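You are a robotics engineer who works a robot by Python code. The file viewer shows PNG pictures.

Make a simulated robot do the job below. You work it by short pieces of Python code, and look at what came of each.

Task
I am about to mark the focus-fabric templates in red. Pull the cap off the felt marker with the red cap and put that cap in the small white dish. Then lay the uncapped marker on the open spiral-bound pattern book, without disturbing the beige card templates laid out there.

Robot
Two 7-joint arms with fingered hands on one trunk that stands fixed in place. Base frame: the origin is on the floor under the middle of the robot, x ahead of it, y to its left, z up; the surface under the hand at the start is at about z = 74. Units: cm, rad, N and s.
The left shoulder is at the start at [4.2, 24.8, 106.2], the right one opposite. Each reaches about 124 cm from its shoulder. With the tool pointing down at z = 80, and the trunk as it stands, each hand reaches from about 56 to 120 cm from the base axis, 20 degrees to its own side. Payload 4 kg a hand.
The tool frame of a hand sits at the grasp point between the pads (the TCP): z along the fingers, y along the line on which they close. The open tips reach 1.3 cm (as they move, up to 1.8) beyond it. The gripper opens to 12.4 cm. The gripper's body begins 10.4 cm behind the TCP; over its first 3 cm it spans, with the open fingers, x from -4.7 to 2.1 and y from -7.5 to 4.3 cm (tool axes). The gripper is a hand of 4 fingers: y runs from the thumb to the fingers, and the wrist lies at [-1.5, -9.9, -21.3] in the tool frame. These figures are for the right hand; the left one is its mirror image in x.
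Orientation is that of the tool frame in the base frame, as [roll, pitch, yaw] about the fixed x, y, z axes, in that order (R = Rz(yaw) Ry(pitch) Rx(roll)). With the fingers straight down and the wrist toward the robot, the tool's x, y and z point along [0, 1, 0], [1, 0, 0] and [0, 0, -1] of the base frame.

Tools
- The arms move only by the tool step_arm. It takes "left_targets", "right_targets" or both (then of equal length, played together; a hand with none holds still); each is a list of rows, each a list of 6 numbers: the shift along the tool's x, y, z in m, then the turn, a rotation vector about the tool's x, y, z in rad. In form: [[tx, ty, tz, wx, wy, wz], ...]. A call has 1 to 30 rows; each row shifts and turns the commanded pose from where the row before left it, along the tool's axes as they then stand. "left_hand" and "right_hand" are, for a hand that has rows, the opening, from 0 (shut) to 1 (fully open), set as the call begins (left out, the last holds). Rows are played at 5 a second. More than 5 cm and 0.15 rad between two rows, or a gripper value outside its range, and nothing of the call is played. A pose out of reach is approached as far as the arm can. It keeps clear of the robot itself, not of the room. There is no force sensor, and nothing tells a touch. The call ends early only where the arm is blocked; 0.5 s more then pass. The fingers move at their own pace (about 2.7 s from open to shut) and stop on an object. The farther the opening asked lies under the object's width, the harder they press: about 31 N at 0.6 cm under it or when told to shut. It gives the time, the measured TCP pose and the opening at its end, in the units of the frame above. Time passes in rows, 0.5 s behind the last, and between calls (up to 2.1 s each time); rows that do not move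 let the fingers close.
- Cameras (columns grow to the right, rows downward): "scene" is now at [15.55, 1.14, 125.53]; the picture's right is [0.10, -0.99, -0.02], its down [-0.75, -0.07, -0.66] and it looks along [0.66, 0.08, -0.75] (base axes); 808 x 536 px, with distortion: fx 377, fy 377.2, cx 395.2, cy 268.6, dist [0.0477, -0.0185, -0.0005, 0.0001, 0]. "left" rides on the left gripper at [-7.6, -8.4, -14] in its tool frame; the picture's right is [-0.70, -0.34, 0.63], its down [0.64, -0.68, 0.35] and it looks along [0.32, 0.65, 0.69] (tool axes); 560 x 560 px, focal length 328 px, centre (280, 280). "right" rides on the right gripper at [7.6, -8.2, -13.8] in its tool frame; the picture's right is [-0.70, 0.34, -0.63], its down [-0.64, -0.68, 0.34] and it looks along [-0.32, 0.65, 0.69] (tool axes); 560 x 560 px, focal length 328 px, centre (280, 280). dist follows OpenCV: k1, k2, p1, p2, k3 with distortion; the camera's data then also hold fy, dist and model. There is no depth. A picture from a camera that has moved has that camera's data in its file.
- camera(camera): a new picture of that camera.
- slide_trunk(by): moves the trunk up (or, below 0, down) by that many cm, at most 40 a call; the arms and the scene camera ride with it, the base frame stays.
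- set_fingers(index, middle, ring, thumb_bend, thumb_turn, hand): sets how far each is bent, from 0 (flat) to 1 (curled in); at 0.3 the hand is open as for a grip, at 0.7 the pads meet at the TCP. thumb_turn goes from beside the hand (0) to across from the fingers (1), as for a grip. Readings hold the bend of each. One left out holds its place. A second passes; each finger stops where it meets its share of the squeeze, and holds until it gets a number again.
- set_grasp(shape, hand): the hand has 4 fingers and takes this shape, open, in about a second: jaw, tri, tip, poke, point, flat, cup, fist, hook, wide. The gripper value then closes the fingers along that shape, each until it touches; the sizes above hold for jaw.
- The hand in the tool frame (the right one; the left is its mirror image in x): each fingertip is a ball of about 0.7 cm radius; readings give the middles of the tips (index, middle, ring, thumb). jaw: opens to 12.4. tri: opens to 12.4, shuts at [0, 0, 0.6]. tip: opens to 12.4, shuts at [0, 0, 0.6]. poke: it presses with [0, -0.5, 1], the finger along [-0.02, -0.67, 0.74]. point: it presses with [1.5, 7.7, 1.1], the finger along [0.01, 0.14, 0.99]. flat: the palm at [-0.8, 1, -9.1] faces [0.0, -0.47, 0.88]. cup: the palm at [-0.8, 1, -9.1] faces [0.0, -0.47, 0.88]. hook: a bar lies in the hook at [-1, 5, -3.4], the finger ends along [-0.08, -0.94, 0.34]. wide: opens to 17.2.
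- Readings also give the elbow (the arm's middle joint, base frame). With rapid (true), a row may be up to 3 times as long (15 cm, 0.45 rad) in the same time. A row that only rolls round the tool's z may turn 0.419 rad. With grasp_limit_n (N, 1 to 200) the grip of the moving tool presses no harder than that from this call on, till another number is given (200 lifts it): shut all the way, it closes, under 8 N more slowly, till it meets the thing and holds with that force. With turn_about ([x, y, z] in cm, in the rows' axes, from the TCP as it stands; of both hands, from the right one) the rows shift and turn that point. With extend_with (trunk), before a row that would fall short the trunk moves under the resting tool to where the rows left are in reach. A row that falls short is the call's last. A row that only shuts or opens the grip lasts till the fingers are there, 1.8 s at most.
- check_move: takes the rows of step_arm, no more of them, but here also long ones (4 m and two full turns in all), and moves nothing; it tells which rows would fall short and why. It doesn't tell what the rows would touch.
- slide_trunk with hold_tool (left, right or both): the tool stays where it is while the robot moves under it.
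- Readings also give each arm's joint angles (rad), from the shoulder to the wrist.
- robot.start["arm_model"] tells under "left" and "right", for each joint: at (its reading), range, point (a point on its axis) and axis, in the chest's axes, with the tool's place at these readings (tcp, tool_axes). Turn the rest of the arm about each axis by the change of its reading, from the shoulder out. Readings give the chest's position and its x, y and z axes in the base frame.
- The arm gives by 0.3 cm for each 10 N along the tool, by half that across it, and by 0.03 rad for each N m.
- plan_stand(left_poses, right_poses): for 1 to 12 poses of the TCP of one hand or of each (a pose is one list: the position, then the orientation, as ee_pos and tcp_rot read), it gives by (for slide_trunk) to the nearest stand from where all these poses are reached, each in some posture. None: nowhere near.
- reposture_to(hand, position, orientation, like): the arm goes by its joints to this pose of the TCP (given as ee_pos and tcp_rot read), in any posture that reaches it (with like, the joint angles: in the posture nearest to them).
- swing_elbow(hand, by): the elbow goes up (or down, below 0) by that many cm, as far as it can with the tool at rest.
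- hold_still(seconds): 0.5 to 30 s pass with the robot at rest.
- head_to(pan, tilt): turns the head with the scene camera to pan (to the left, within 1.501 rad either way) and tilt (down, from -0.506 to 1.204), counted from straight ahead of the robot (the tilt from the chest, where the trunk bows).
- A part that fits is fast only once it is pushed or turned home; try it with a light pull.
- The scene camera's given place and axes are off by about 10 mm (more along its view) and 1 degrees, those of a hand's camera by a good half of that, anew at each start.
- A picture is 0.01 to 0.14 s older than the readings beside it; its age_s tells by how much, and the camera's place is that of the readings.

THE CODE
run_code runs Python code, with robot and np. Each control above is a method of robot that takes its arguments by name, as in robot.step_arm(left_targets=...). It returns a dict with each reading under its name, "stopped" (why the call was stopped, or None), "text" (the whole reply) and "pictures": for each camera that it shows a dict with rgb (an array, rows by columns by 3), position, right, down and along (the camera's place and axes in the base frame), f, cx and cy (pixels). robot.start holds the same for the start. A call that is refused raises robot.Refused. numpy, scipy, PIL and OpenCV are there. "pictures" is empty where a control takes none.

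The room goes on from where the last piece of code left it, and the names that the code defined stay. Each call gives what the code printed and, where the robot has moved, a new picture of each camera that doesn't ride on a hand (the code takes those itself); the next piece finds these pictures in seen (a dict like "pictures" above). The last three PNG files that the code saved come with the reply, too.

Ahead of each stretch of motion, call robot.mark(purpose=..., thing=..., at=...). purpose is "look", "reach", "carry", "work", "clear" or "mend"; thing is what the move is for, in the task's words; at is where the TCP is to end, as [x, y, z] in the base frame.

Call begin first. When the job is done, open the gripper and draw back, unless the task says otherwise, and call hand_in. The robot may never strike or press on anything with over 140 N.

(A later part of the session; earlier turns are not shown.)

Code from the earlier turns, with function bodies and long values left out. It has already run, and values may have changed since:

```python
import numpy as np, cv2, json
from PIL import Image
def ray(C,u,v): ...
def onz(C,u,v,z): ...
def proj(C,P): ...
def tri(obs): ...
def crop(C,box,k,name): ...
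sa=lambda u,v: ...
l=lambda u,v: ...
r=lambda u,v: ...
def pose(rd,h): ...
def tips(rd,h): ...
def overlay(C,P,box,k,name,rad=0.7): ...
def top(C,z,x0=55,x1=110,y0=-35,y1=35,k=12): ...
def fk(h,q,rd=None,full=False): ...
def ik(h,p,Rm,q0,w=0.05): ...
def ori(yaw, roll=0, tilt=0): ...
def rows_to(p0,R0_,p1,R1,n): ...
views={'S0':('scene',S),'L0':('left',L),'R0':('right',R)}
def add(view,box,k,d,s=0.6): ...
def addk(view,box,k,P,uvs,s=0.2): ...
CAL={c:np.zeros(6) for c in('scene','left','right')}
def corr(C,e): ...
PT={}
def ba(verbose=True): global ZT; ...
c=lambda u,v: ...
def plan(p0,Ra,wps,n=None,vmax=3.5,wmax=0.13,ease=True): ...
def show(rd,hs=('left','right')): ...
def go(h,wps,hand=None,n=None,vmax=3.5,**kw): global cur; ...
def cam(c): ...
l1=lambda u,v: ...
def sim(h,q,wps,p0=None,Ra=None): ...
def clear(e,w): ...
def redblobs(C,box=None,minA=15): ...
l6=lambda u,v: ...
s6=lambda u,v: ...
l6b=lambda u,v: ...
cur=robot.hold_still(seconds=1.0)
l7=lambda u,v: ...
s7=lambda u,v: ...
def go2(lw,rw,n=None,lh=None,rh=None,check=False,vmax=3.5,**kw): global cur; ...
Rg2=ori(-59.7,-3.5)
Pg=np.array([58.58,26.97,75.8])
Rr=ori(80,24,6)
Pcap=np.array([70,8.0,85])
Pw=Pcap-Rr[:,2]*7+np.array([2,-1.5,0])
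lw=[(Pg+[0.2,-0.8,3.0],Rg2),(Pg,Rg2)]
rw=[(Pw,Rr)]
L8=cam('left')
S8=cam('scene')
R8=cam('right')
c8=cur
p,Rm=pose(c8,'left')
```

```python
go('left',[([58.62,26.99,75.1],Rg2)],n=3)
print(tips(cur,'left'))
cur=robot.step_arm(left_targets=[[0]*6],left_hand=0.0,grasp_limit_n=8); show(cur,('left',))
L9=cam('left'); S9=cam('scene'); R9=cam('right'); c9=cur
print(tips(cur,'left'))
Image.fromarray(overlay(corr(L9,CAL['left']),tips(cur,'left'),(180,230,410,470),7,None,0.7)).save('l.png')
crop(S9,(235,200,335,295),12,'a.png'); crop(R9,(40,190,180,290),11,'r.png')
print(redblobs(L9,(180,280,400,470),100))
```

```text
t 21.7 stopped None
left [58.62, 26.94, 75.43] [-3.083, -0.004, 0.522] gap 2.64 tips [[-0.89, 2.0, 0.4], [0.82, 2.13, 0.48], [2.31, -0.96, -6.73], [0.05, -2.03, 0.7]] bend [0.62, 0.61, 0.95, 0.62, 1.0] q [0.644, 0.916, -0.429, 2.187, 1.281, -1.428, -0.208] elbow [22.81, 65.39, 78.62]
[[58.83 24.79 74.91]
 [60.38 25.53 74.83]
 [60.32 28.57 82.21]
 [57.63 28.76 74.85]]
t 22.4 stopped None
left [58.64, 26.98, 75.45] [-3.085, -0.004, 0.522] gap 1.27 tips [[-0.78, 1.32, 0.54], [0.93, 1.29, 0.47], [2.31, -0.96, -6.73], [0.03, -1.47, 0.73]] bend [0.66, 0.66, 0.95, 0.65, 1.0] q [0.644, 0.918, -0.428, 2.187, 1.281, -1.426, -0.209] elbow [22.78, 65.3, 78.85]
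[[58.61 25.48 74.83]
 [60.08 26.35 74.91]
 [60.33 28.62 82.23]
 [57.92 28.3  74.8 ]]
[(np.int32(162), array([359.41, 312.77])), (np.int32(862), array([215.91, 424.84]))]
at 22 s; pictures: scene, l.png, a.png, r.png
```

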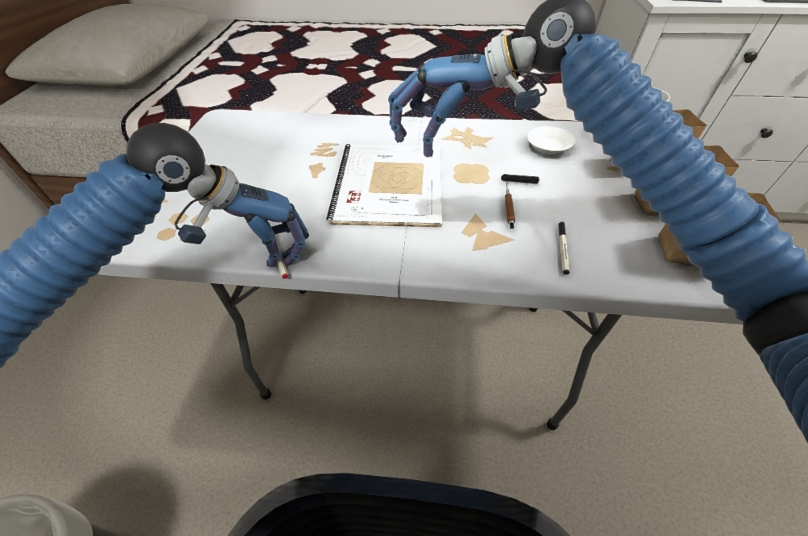

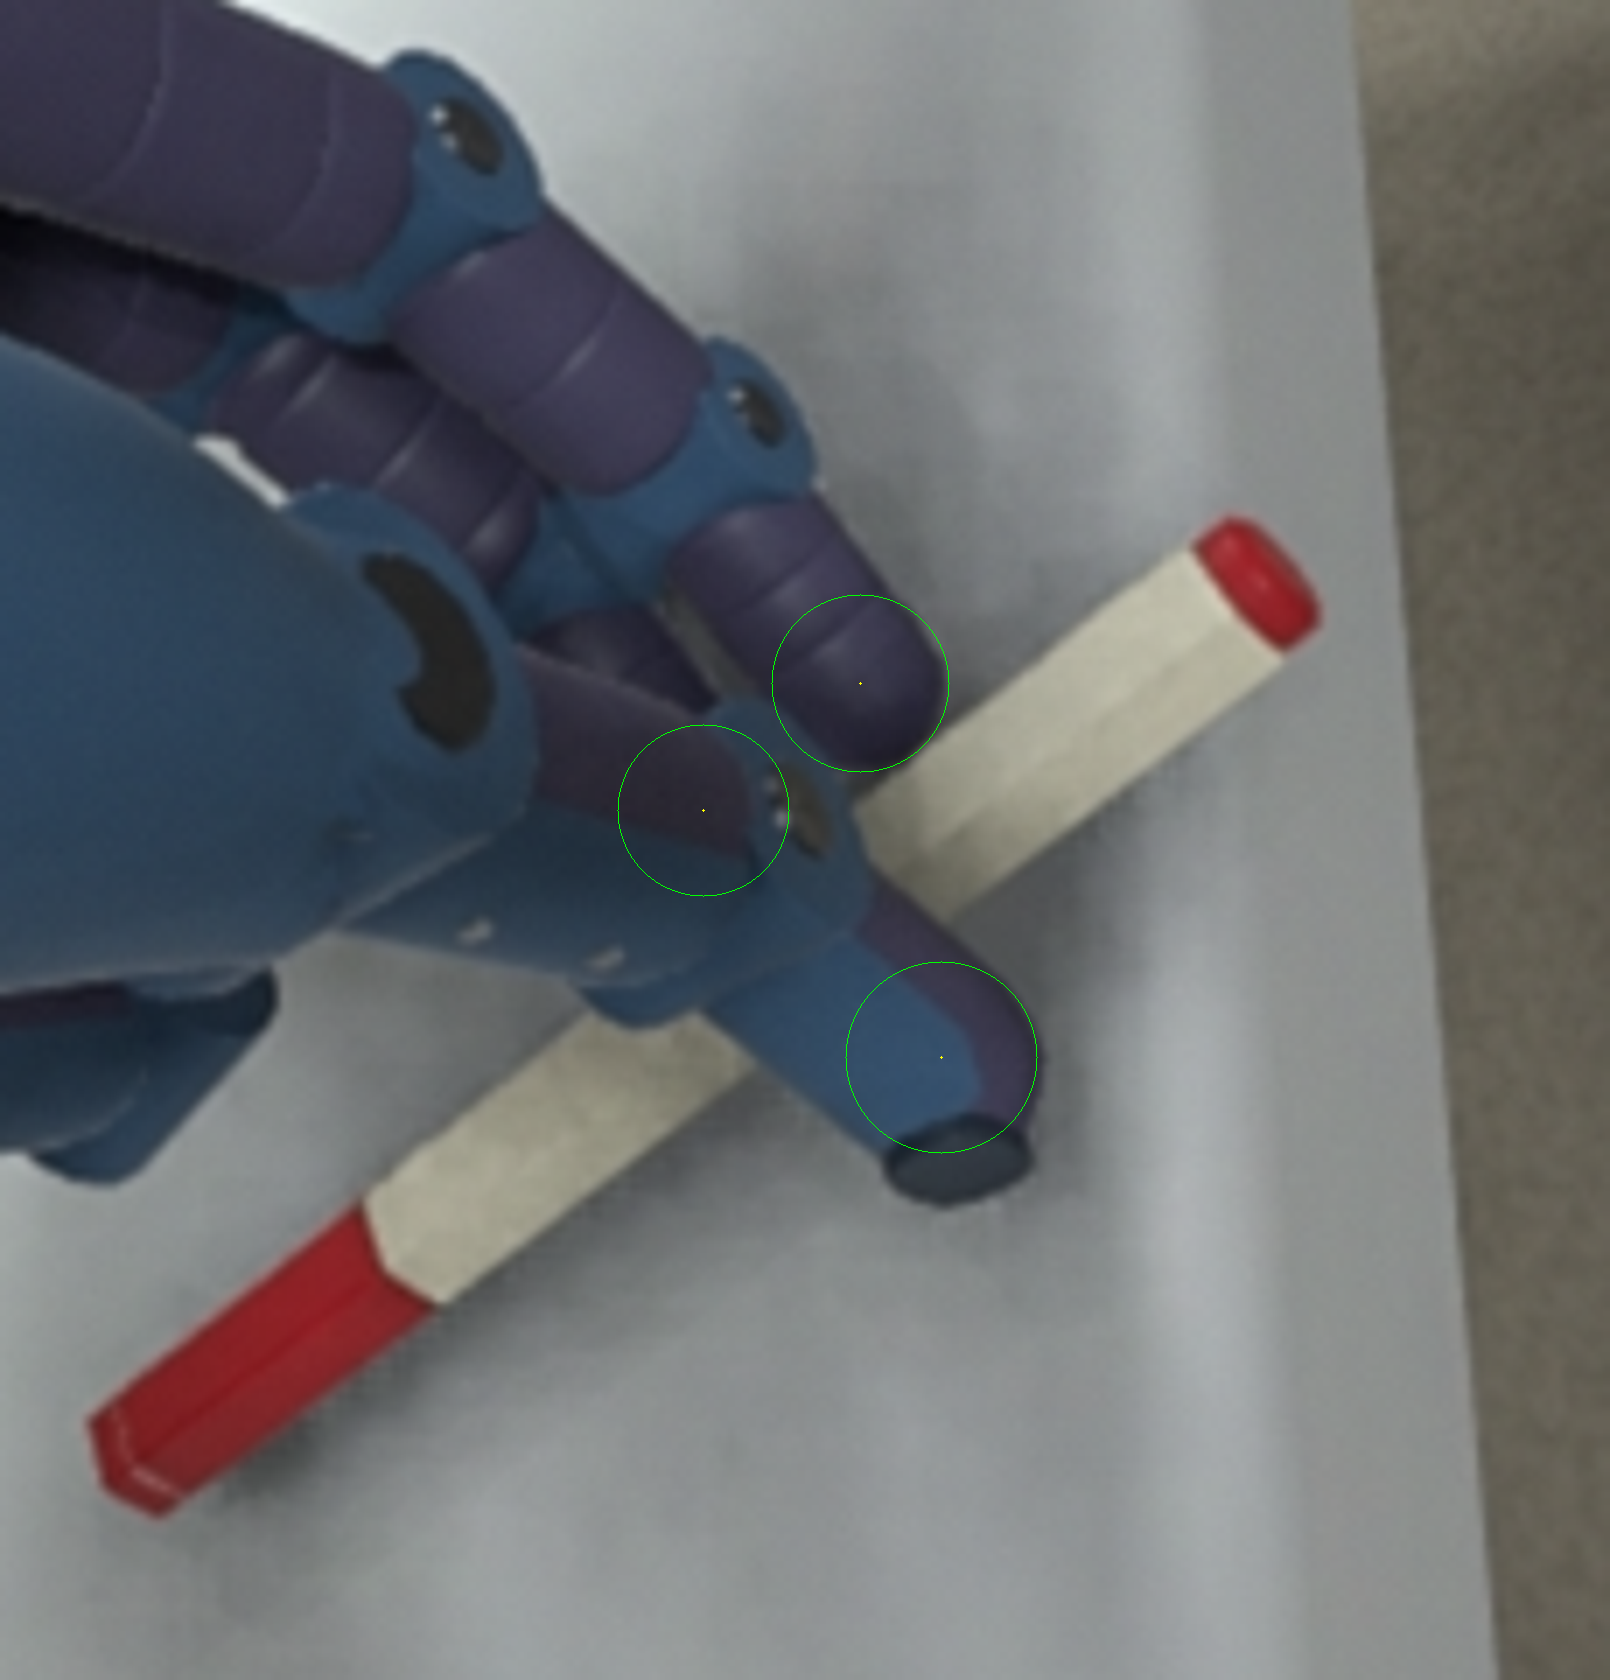

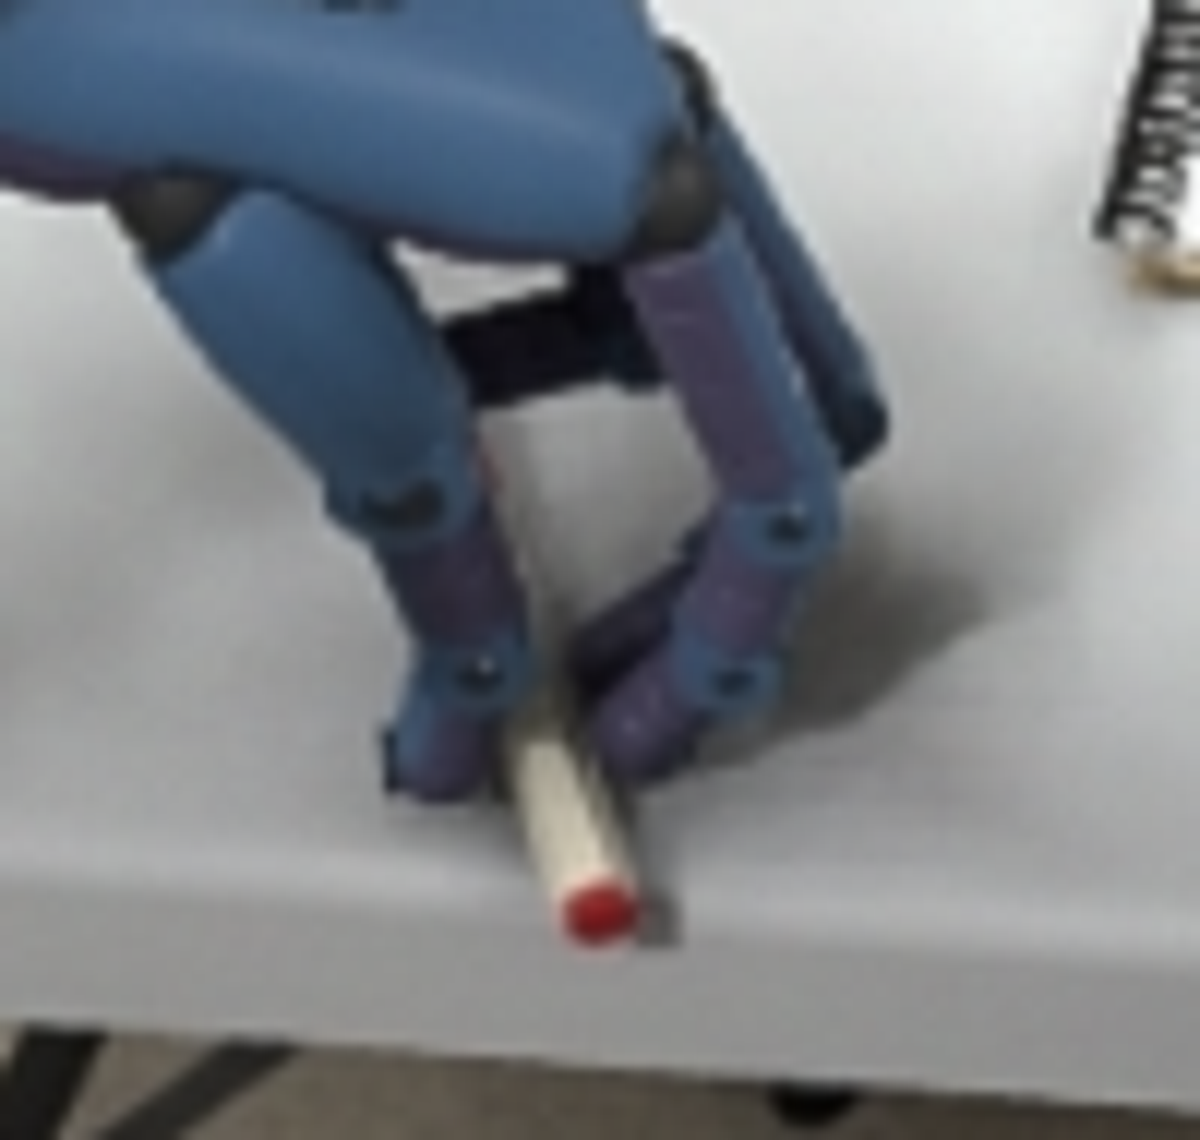

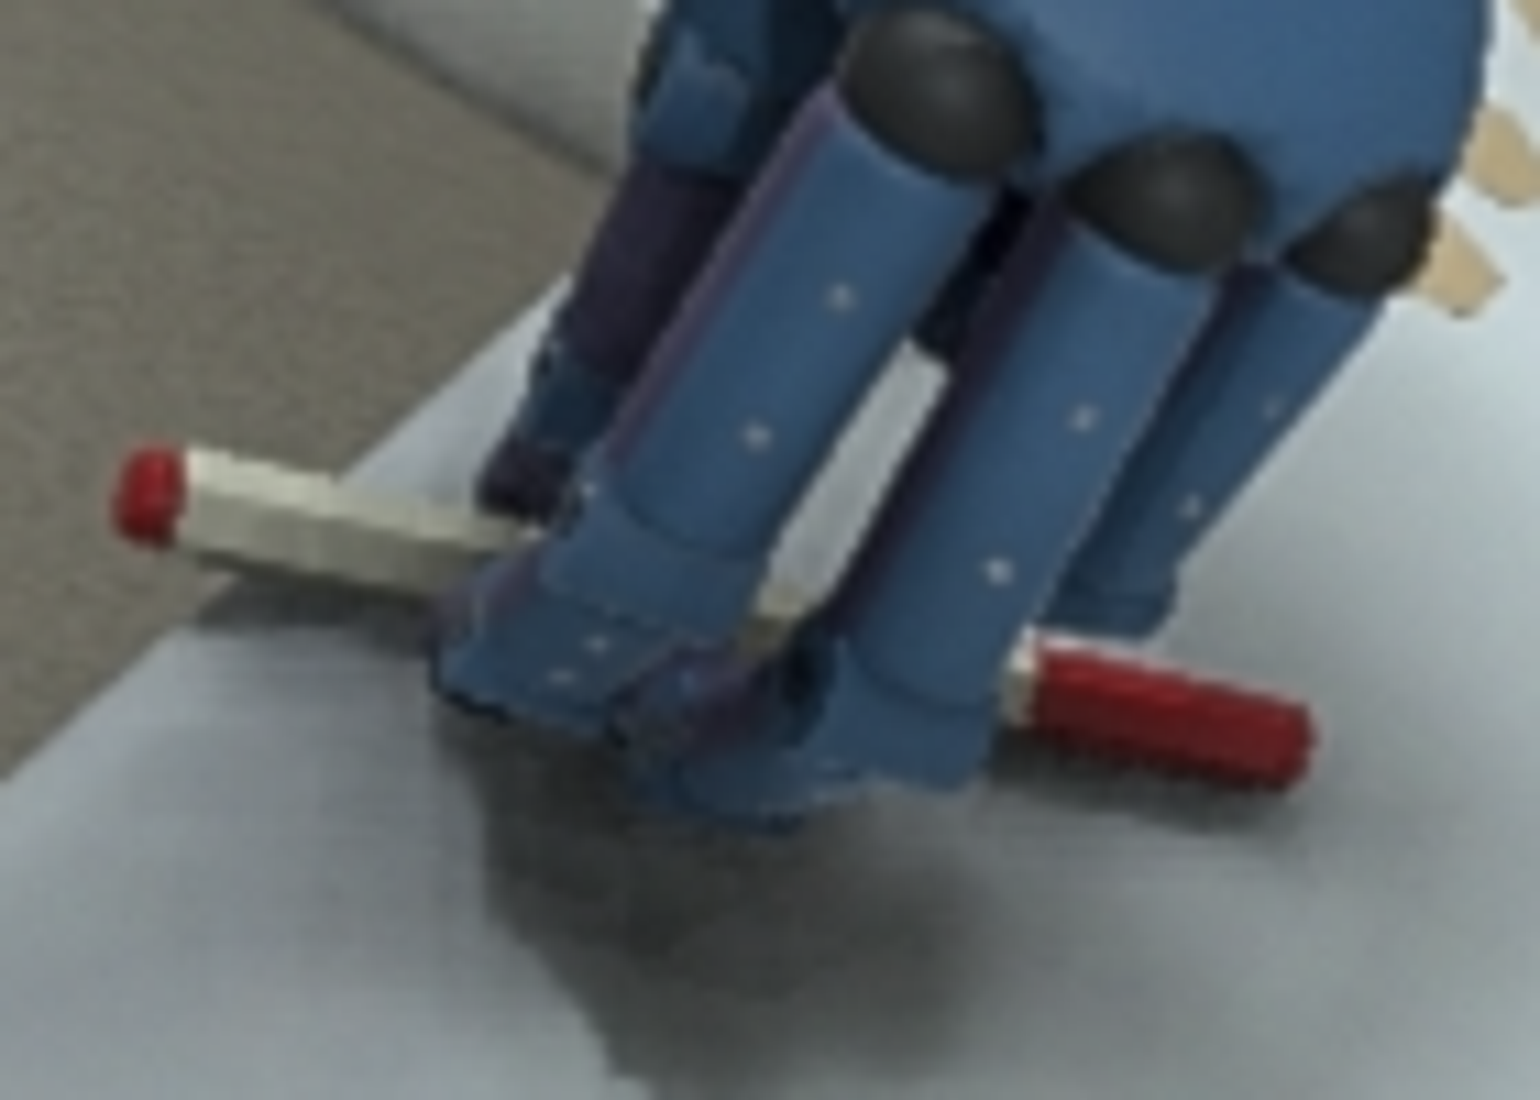

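```python
p,Rm=pose(cur,'left'); d=Rm.T@np.array([0,0,0.27])/100
cur=robot.step_arm(left_targets=[[*map(float,d),0,0,0],[0]*6],left_hand=0.0,grasp_limit_n=3); show(cur,('left',))
L10=cam('left'); R10=cam('right'); c10=cur
print(tips(cur,'left'))
Image.fromarray(overlay(corr(L10,CAL['left']),tips(cur,'left'),(180,230,410,470),7,None,0.7)).save('l.png')
crop(R10,(40,190,180,290),11,'r.png')
print(redblobs(L10,(180,280,400,470),100))
```

```text
t 23.4 stopped None
left [58.57, 27.0, 75.46] [-3.08, -0.006, 0.522] gap 1.04 tips [[-0.83, 0.99, 0.43], [0.92, 1.04, 0.52], [2.39, -0.86, -7.43], [0.01, -1.27, 0.72]] bend [0.68, 0.68, 0.99, 0.66, 1.0] q [0.641, 0.909, -0.419, 2.189, 1.279, -1.442, -0.209] elbow [22.95, 64.81, 78.43]
[[58.33 25.75 74.96]
 [59.87 26.59 74.88]
 [60.4  28.52 82.94]
 [57.93 28.14 74.82]]
[(np.int32(167), array([360.89, 314.78])), (np.int32(860), array([216.84, 426.79]))]
at 23 s; pictures: scene, l.png, r.png
```

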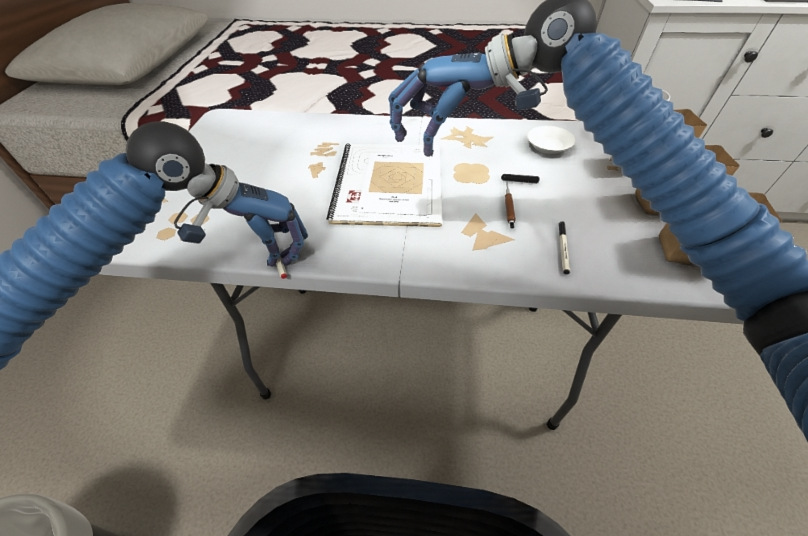

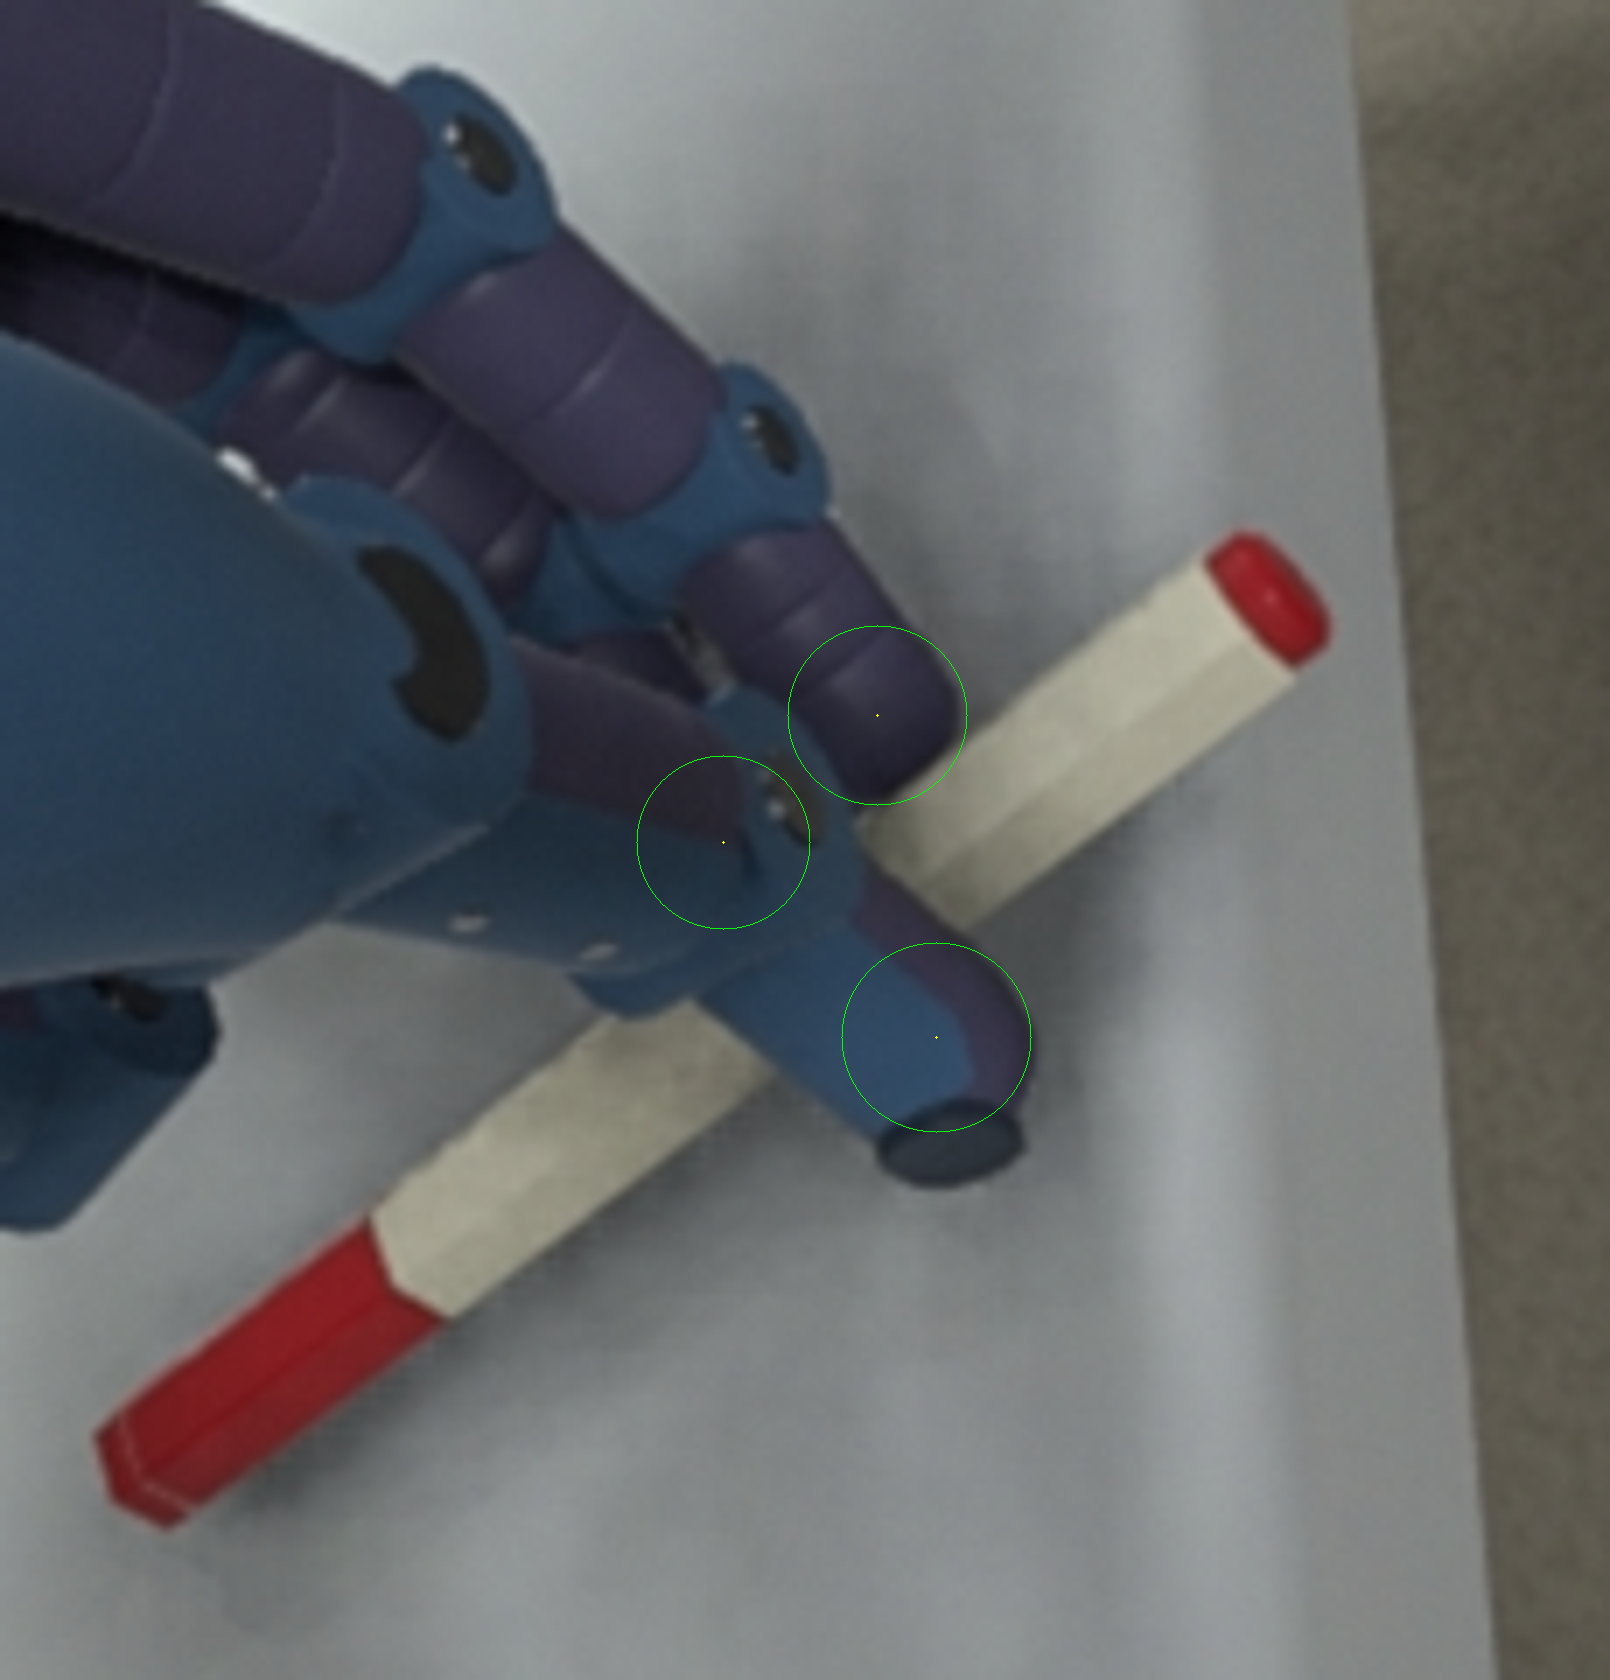

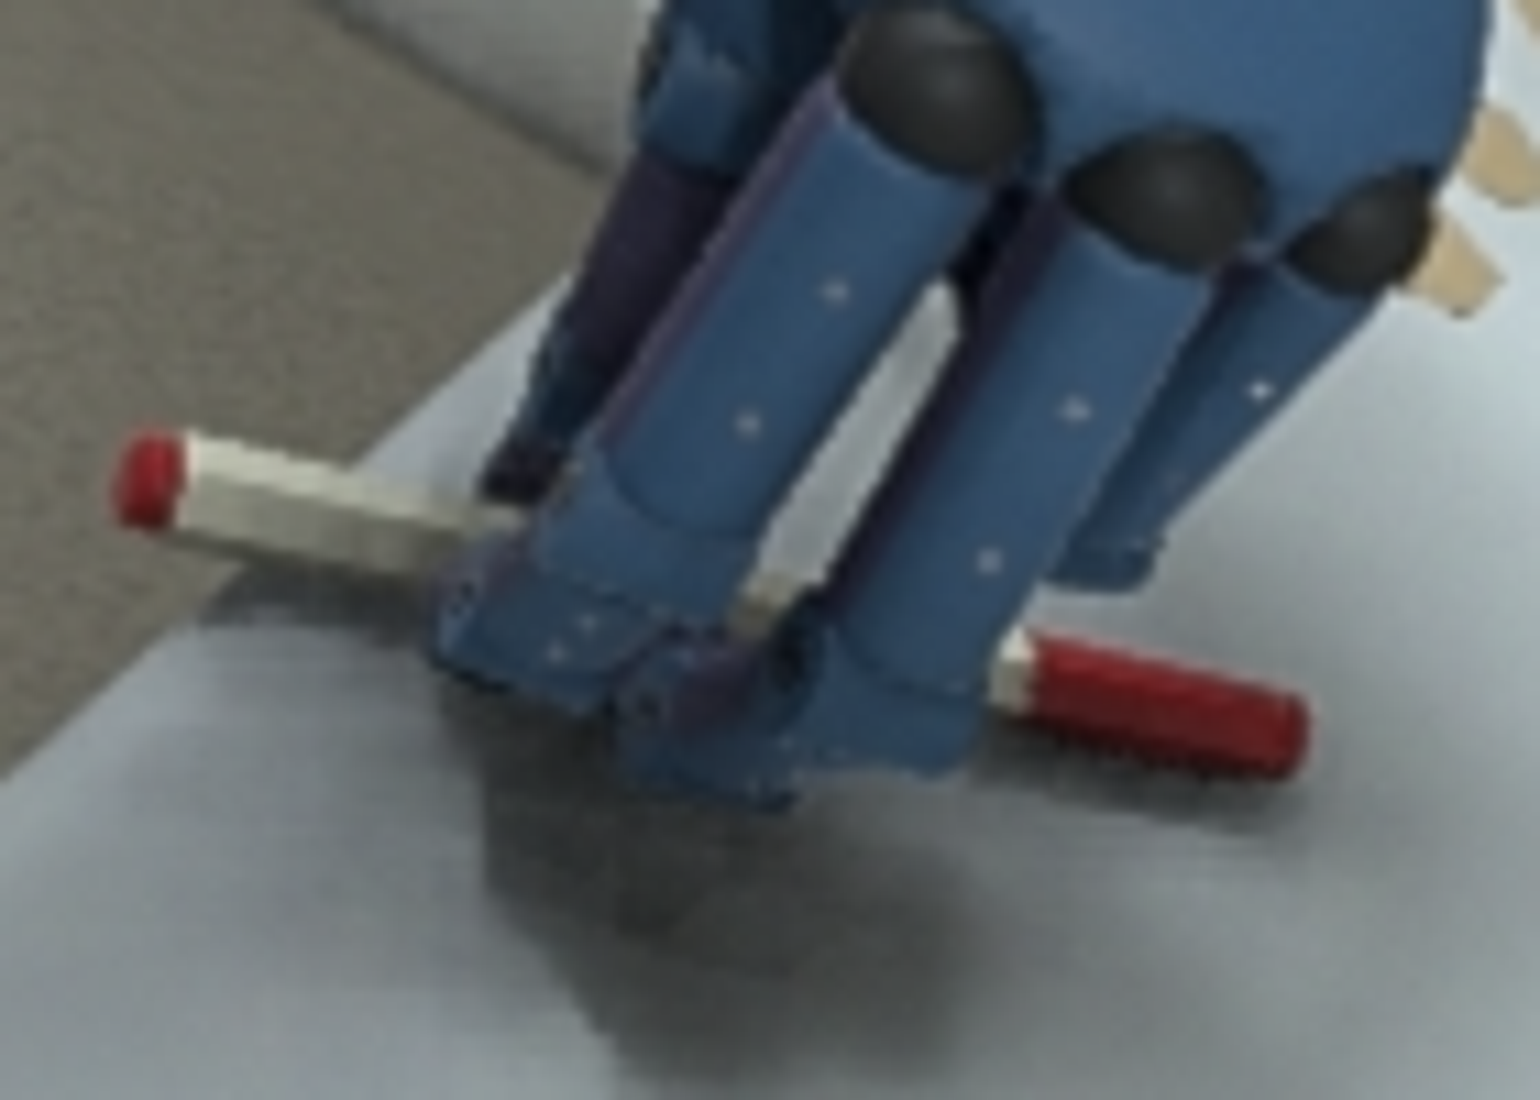

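```python
Rl=ori(-100,20); Pl=Pcap-Rl@np.array([7.1,0,0.75]); print(Pl)
p,Rm=pose(cur,'left')
w1=[(p+[0.2,-0.2,1.3],Rm),(np.array([61.0,23.5,78.0]),ori(-67,0))]
print(robot.check_move(left_targets=plan(p,Rm,w1+[(Pl,Rl)]))['text'])
def mk(C):
    b=redblobs(C,(180,280,400,470),100); return b
robot.mark(purpose='carry',thing='felt marker with the red cap',at=[float(x) for x in Pl])
go('left',w1,n=6)
L11=cam('left'); b=mk(L11); print(b)
ok=len(b)==2 and np.linalg.norm(b[1][1]-[216.84,426.79])<2.0 and cur['left_finger_gap']>0.85
print('ok',ok)
if ok:
    go('left',[(Pl,Rl)],n=9)
    L12=cam('left'); R12=cam('right'); S12=cam('scene'); c12=cur; print(mk(L12))
    crop(R12,(0,0,560,560),3,'r.png'); crop(L12,(0,0,560,560),3,'l.png')
else: crop(L11,(180,230,410,470),7,'l.png')
```

```text
[63.05  9.49 85.7 ]
every row is in reach
left fingertips at the last pose, as now bent (base frame): [[62.1, 8.5, 85.5], [63.8, 8.1, 85.5], [66.0, 12.4, 92.3], [63.3, 10.4, 84.5]]
t 25.1 stopped None
left [60.94, 23.57, 78.0] [-3.139, 0.001, 0.402] gap 1.0 tips [[-0.87, 1.09, 0.51], [0.92, 1.04, 0.52], [2.39, -0.86, -7.43], [0.01, -1.27, 0.72]] bend [0.67, 0.68, 0.99, 0.66, 1.0] q [0.733, 0.834, -0.45, 2.135, 1.349, -1.468, -0.298] elbow [26.61, 61.89, 77.8]
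[(np.int32(149), array([360.55, 312.93])), (np.int32(850), array([218.33, 429.38]))]
ok False
at 25 s; pictures: scene, l.png
```

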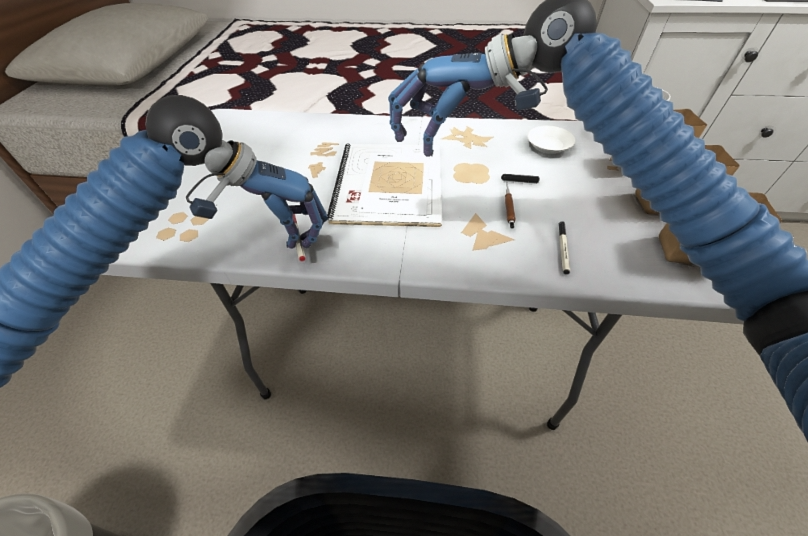

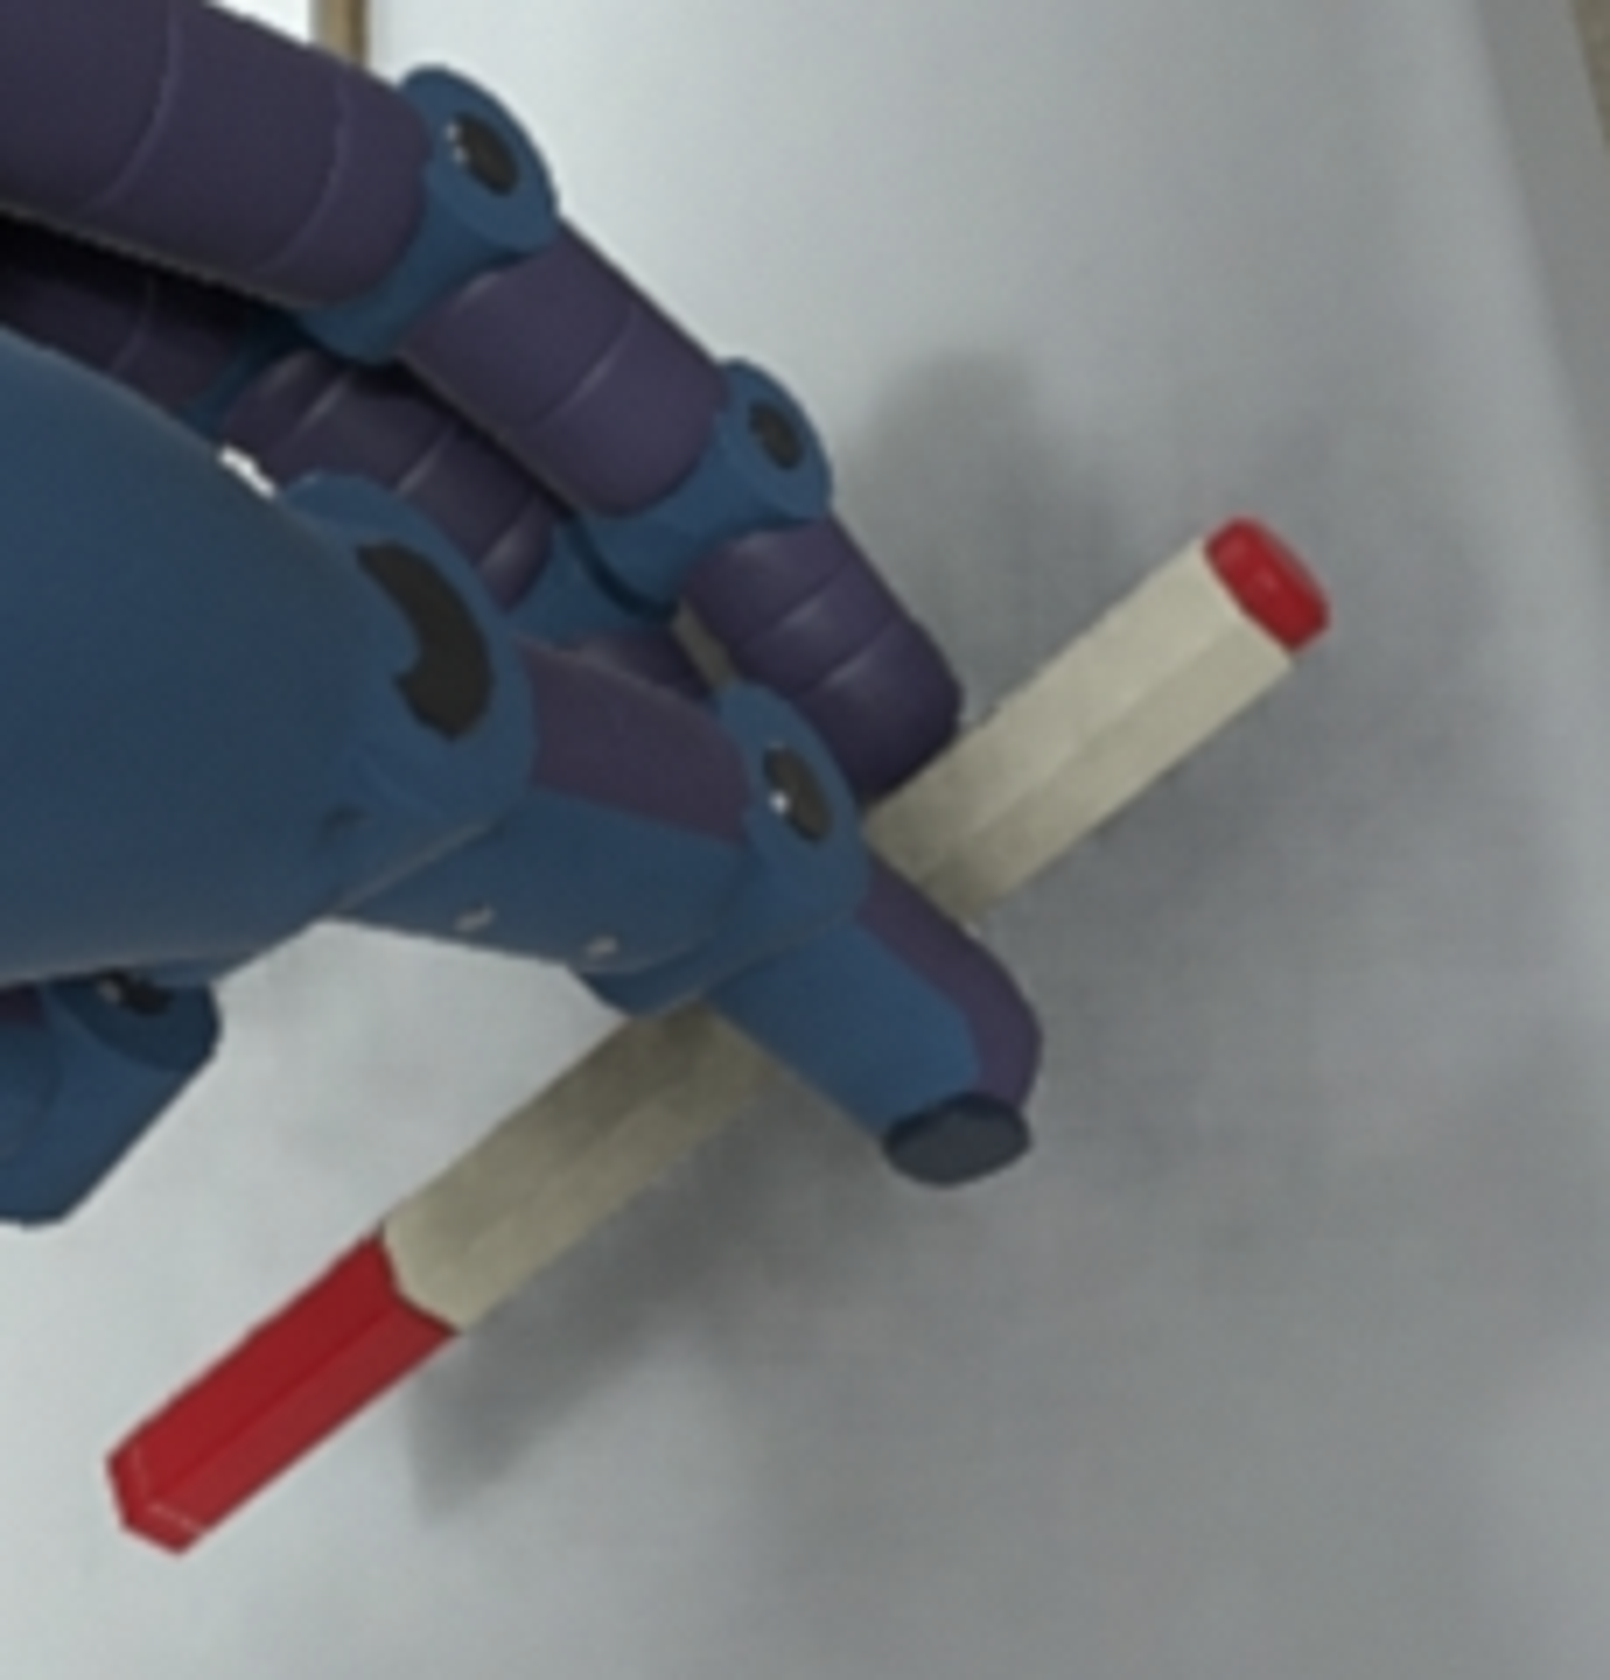

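```python
go('left',[([62.3,16.5,83.3],ori(-84,10)),(Pl,Rl)],n=9)
L12=cam('left'); R12=cam('right'); S12=cam('scene'); c12=cur; print(mk(L12)); show(cur,('right',))
crop(R12,(0,0,560,560),3,'r.png'); crop(L12,(0,0,560,560),3,'l.png'); crop(S12,(310,90,470,240),9,'a.png')
```

```text
t 27.3 stopped None
left [63.22, 9.58, 85.58] [2.79, -0.003, -0.171] gap 0.98 tips [[-0.89, 0.95, 0.52], [0.92, 1.04, 0.52], [2.39, -0.86, -7.43], [0.1, -1.27, 0.62]] bend [0.68, 0.67, 0.99, 0.66, 1.0] q [0.892, 0.557, -0.478, 1.937, 1.742, -1.525, -0.712] elbow [37.16, 50.93, 74.86]
[(np.int32(190), array([359.75, 316.91])), (np.int32(641), array([226.35, 419.6 ]))]
t 27.3 stopped None
right [72.1, 3.57, 91.79] [2.721, -0.095, 3.01] gap 3.82 tips [[0.93, 2.58, 0.46], [-0.86, 2.63, 0.46], [-2.41, -1.12, -6.68], [0.0, -2.64, 0.68]] bend [0.58, 0.58, 0.95, 0.57, 1.0] q [1.166, 0.482, -0.763, 1.78, 1.62, -1.169, -0.379] elbow [45.68, -46.69, 83.18]
at 27 s; pictures: scene, r.png, l.png, a.png
```

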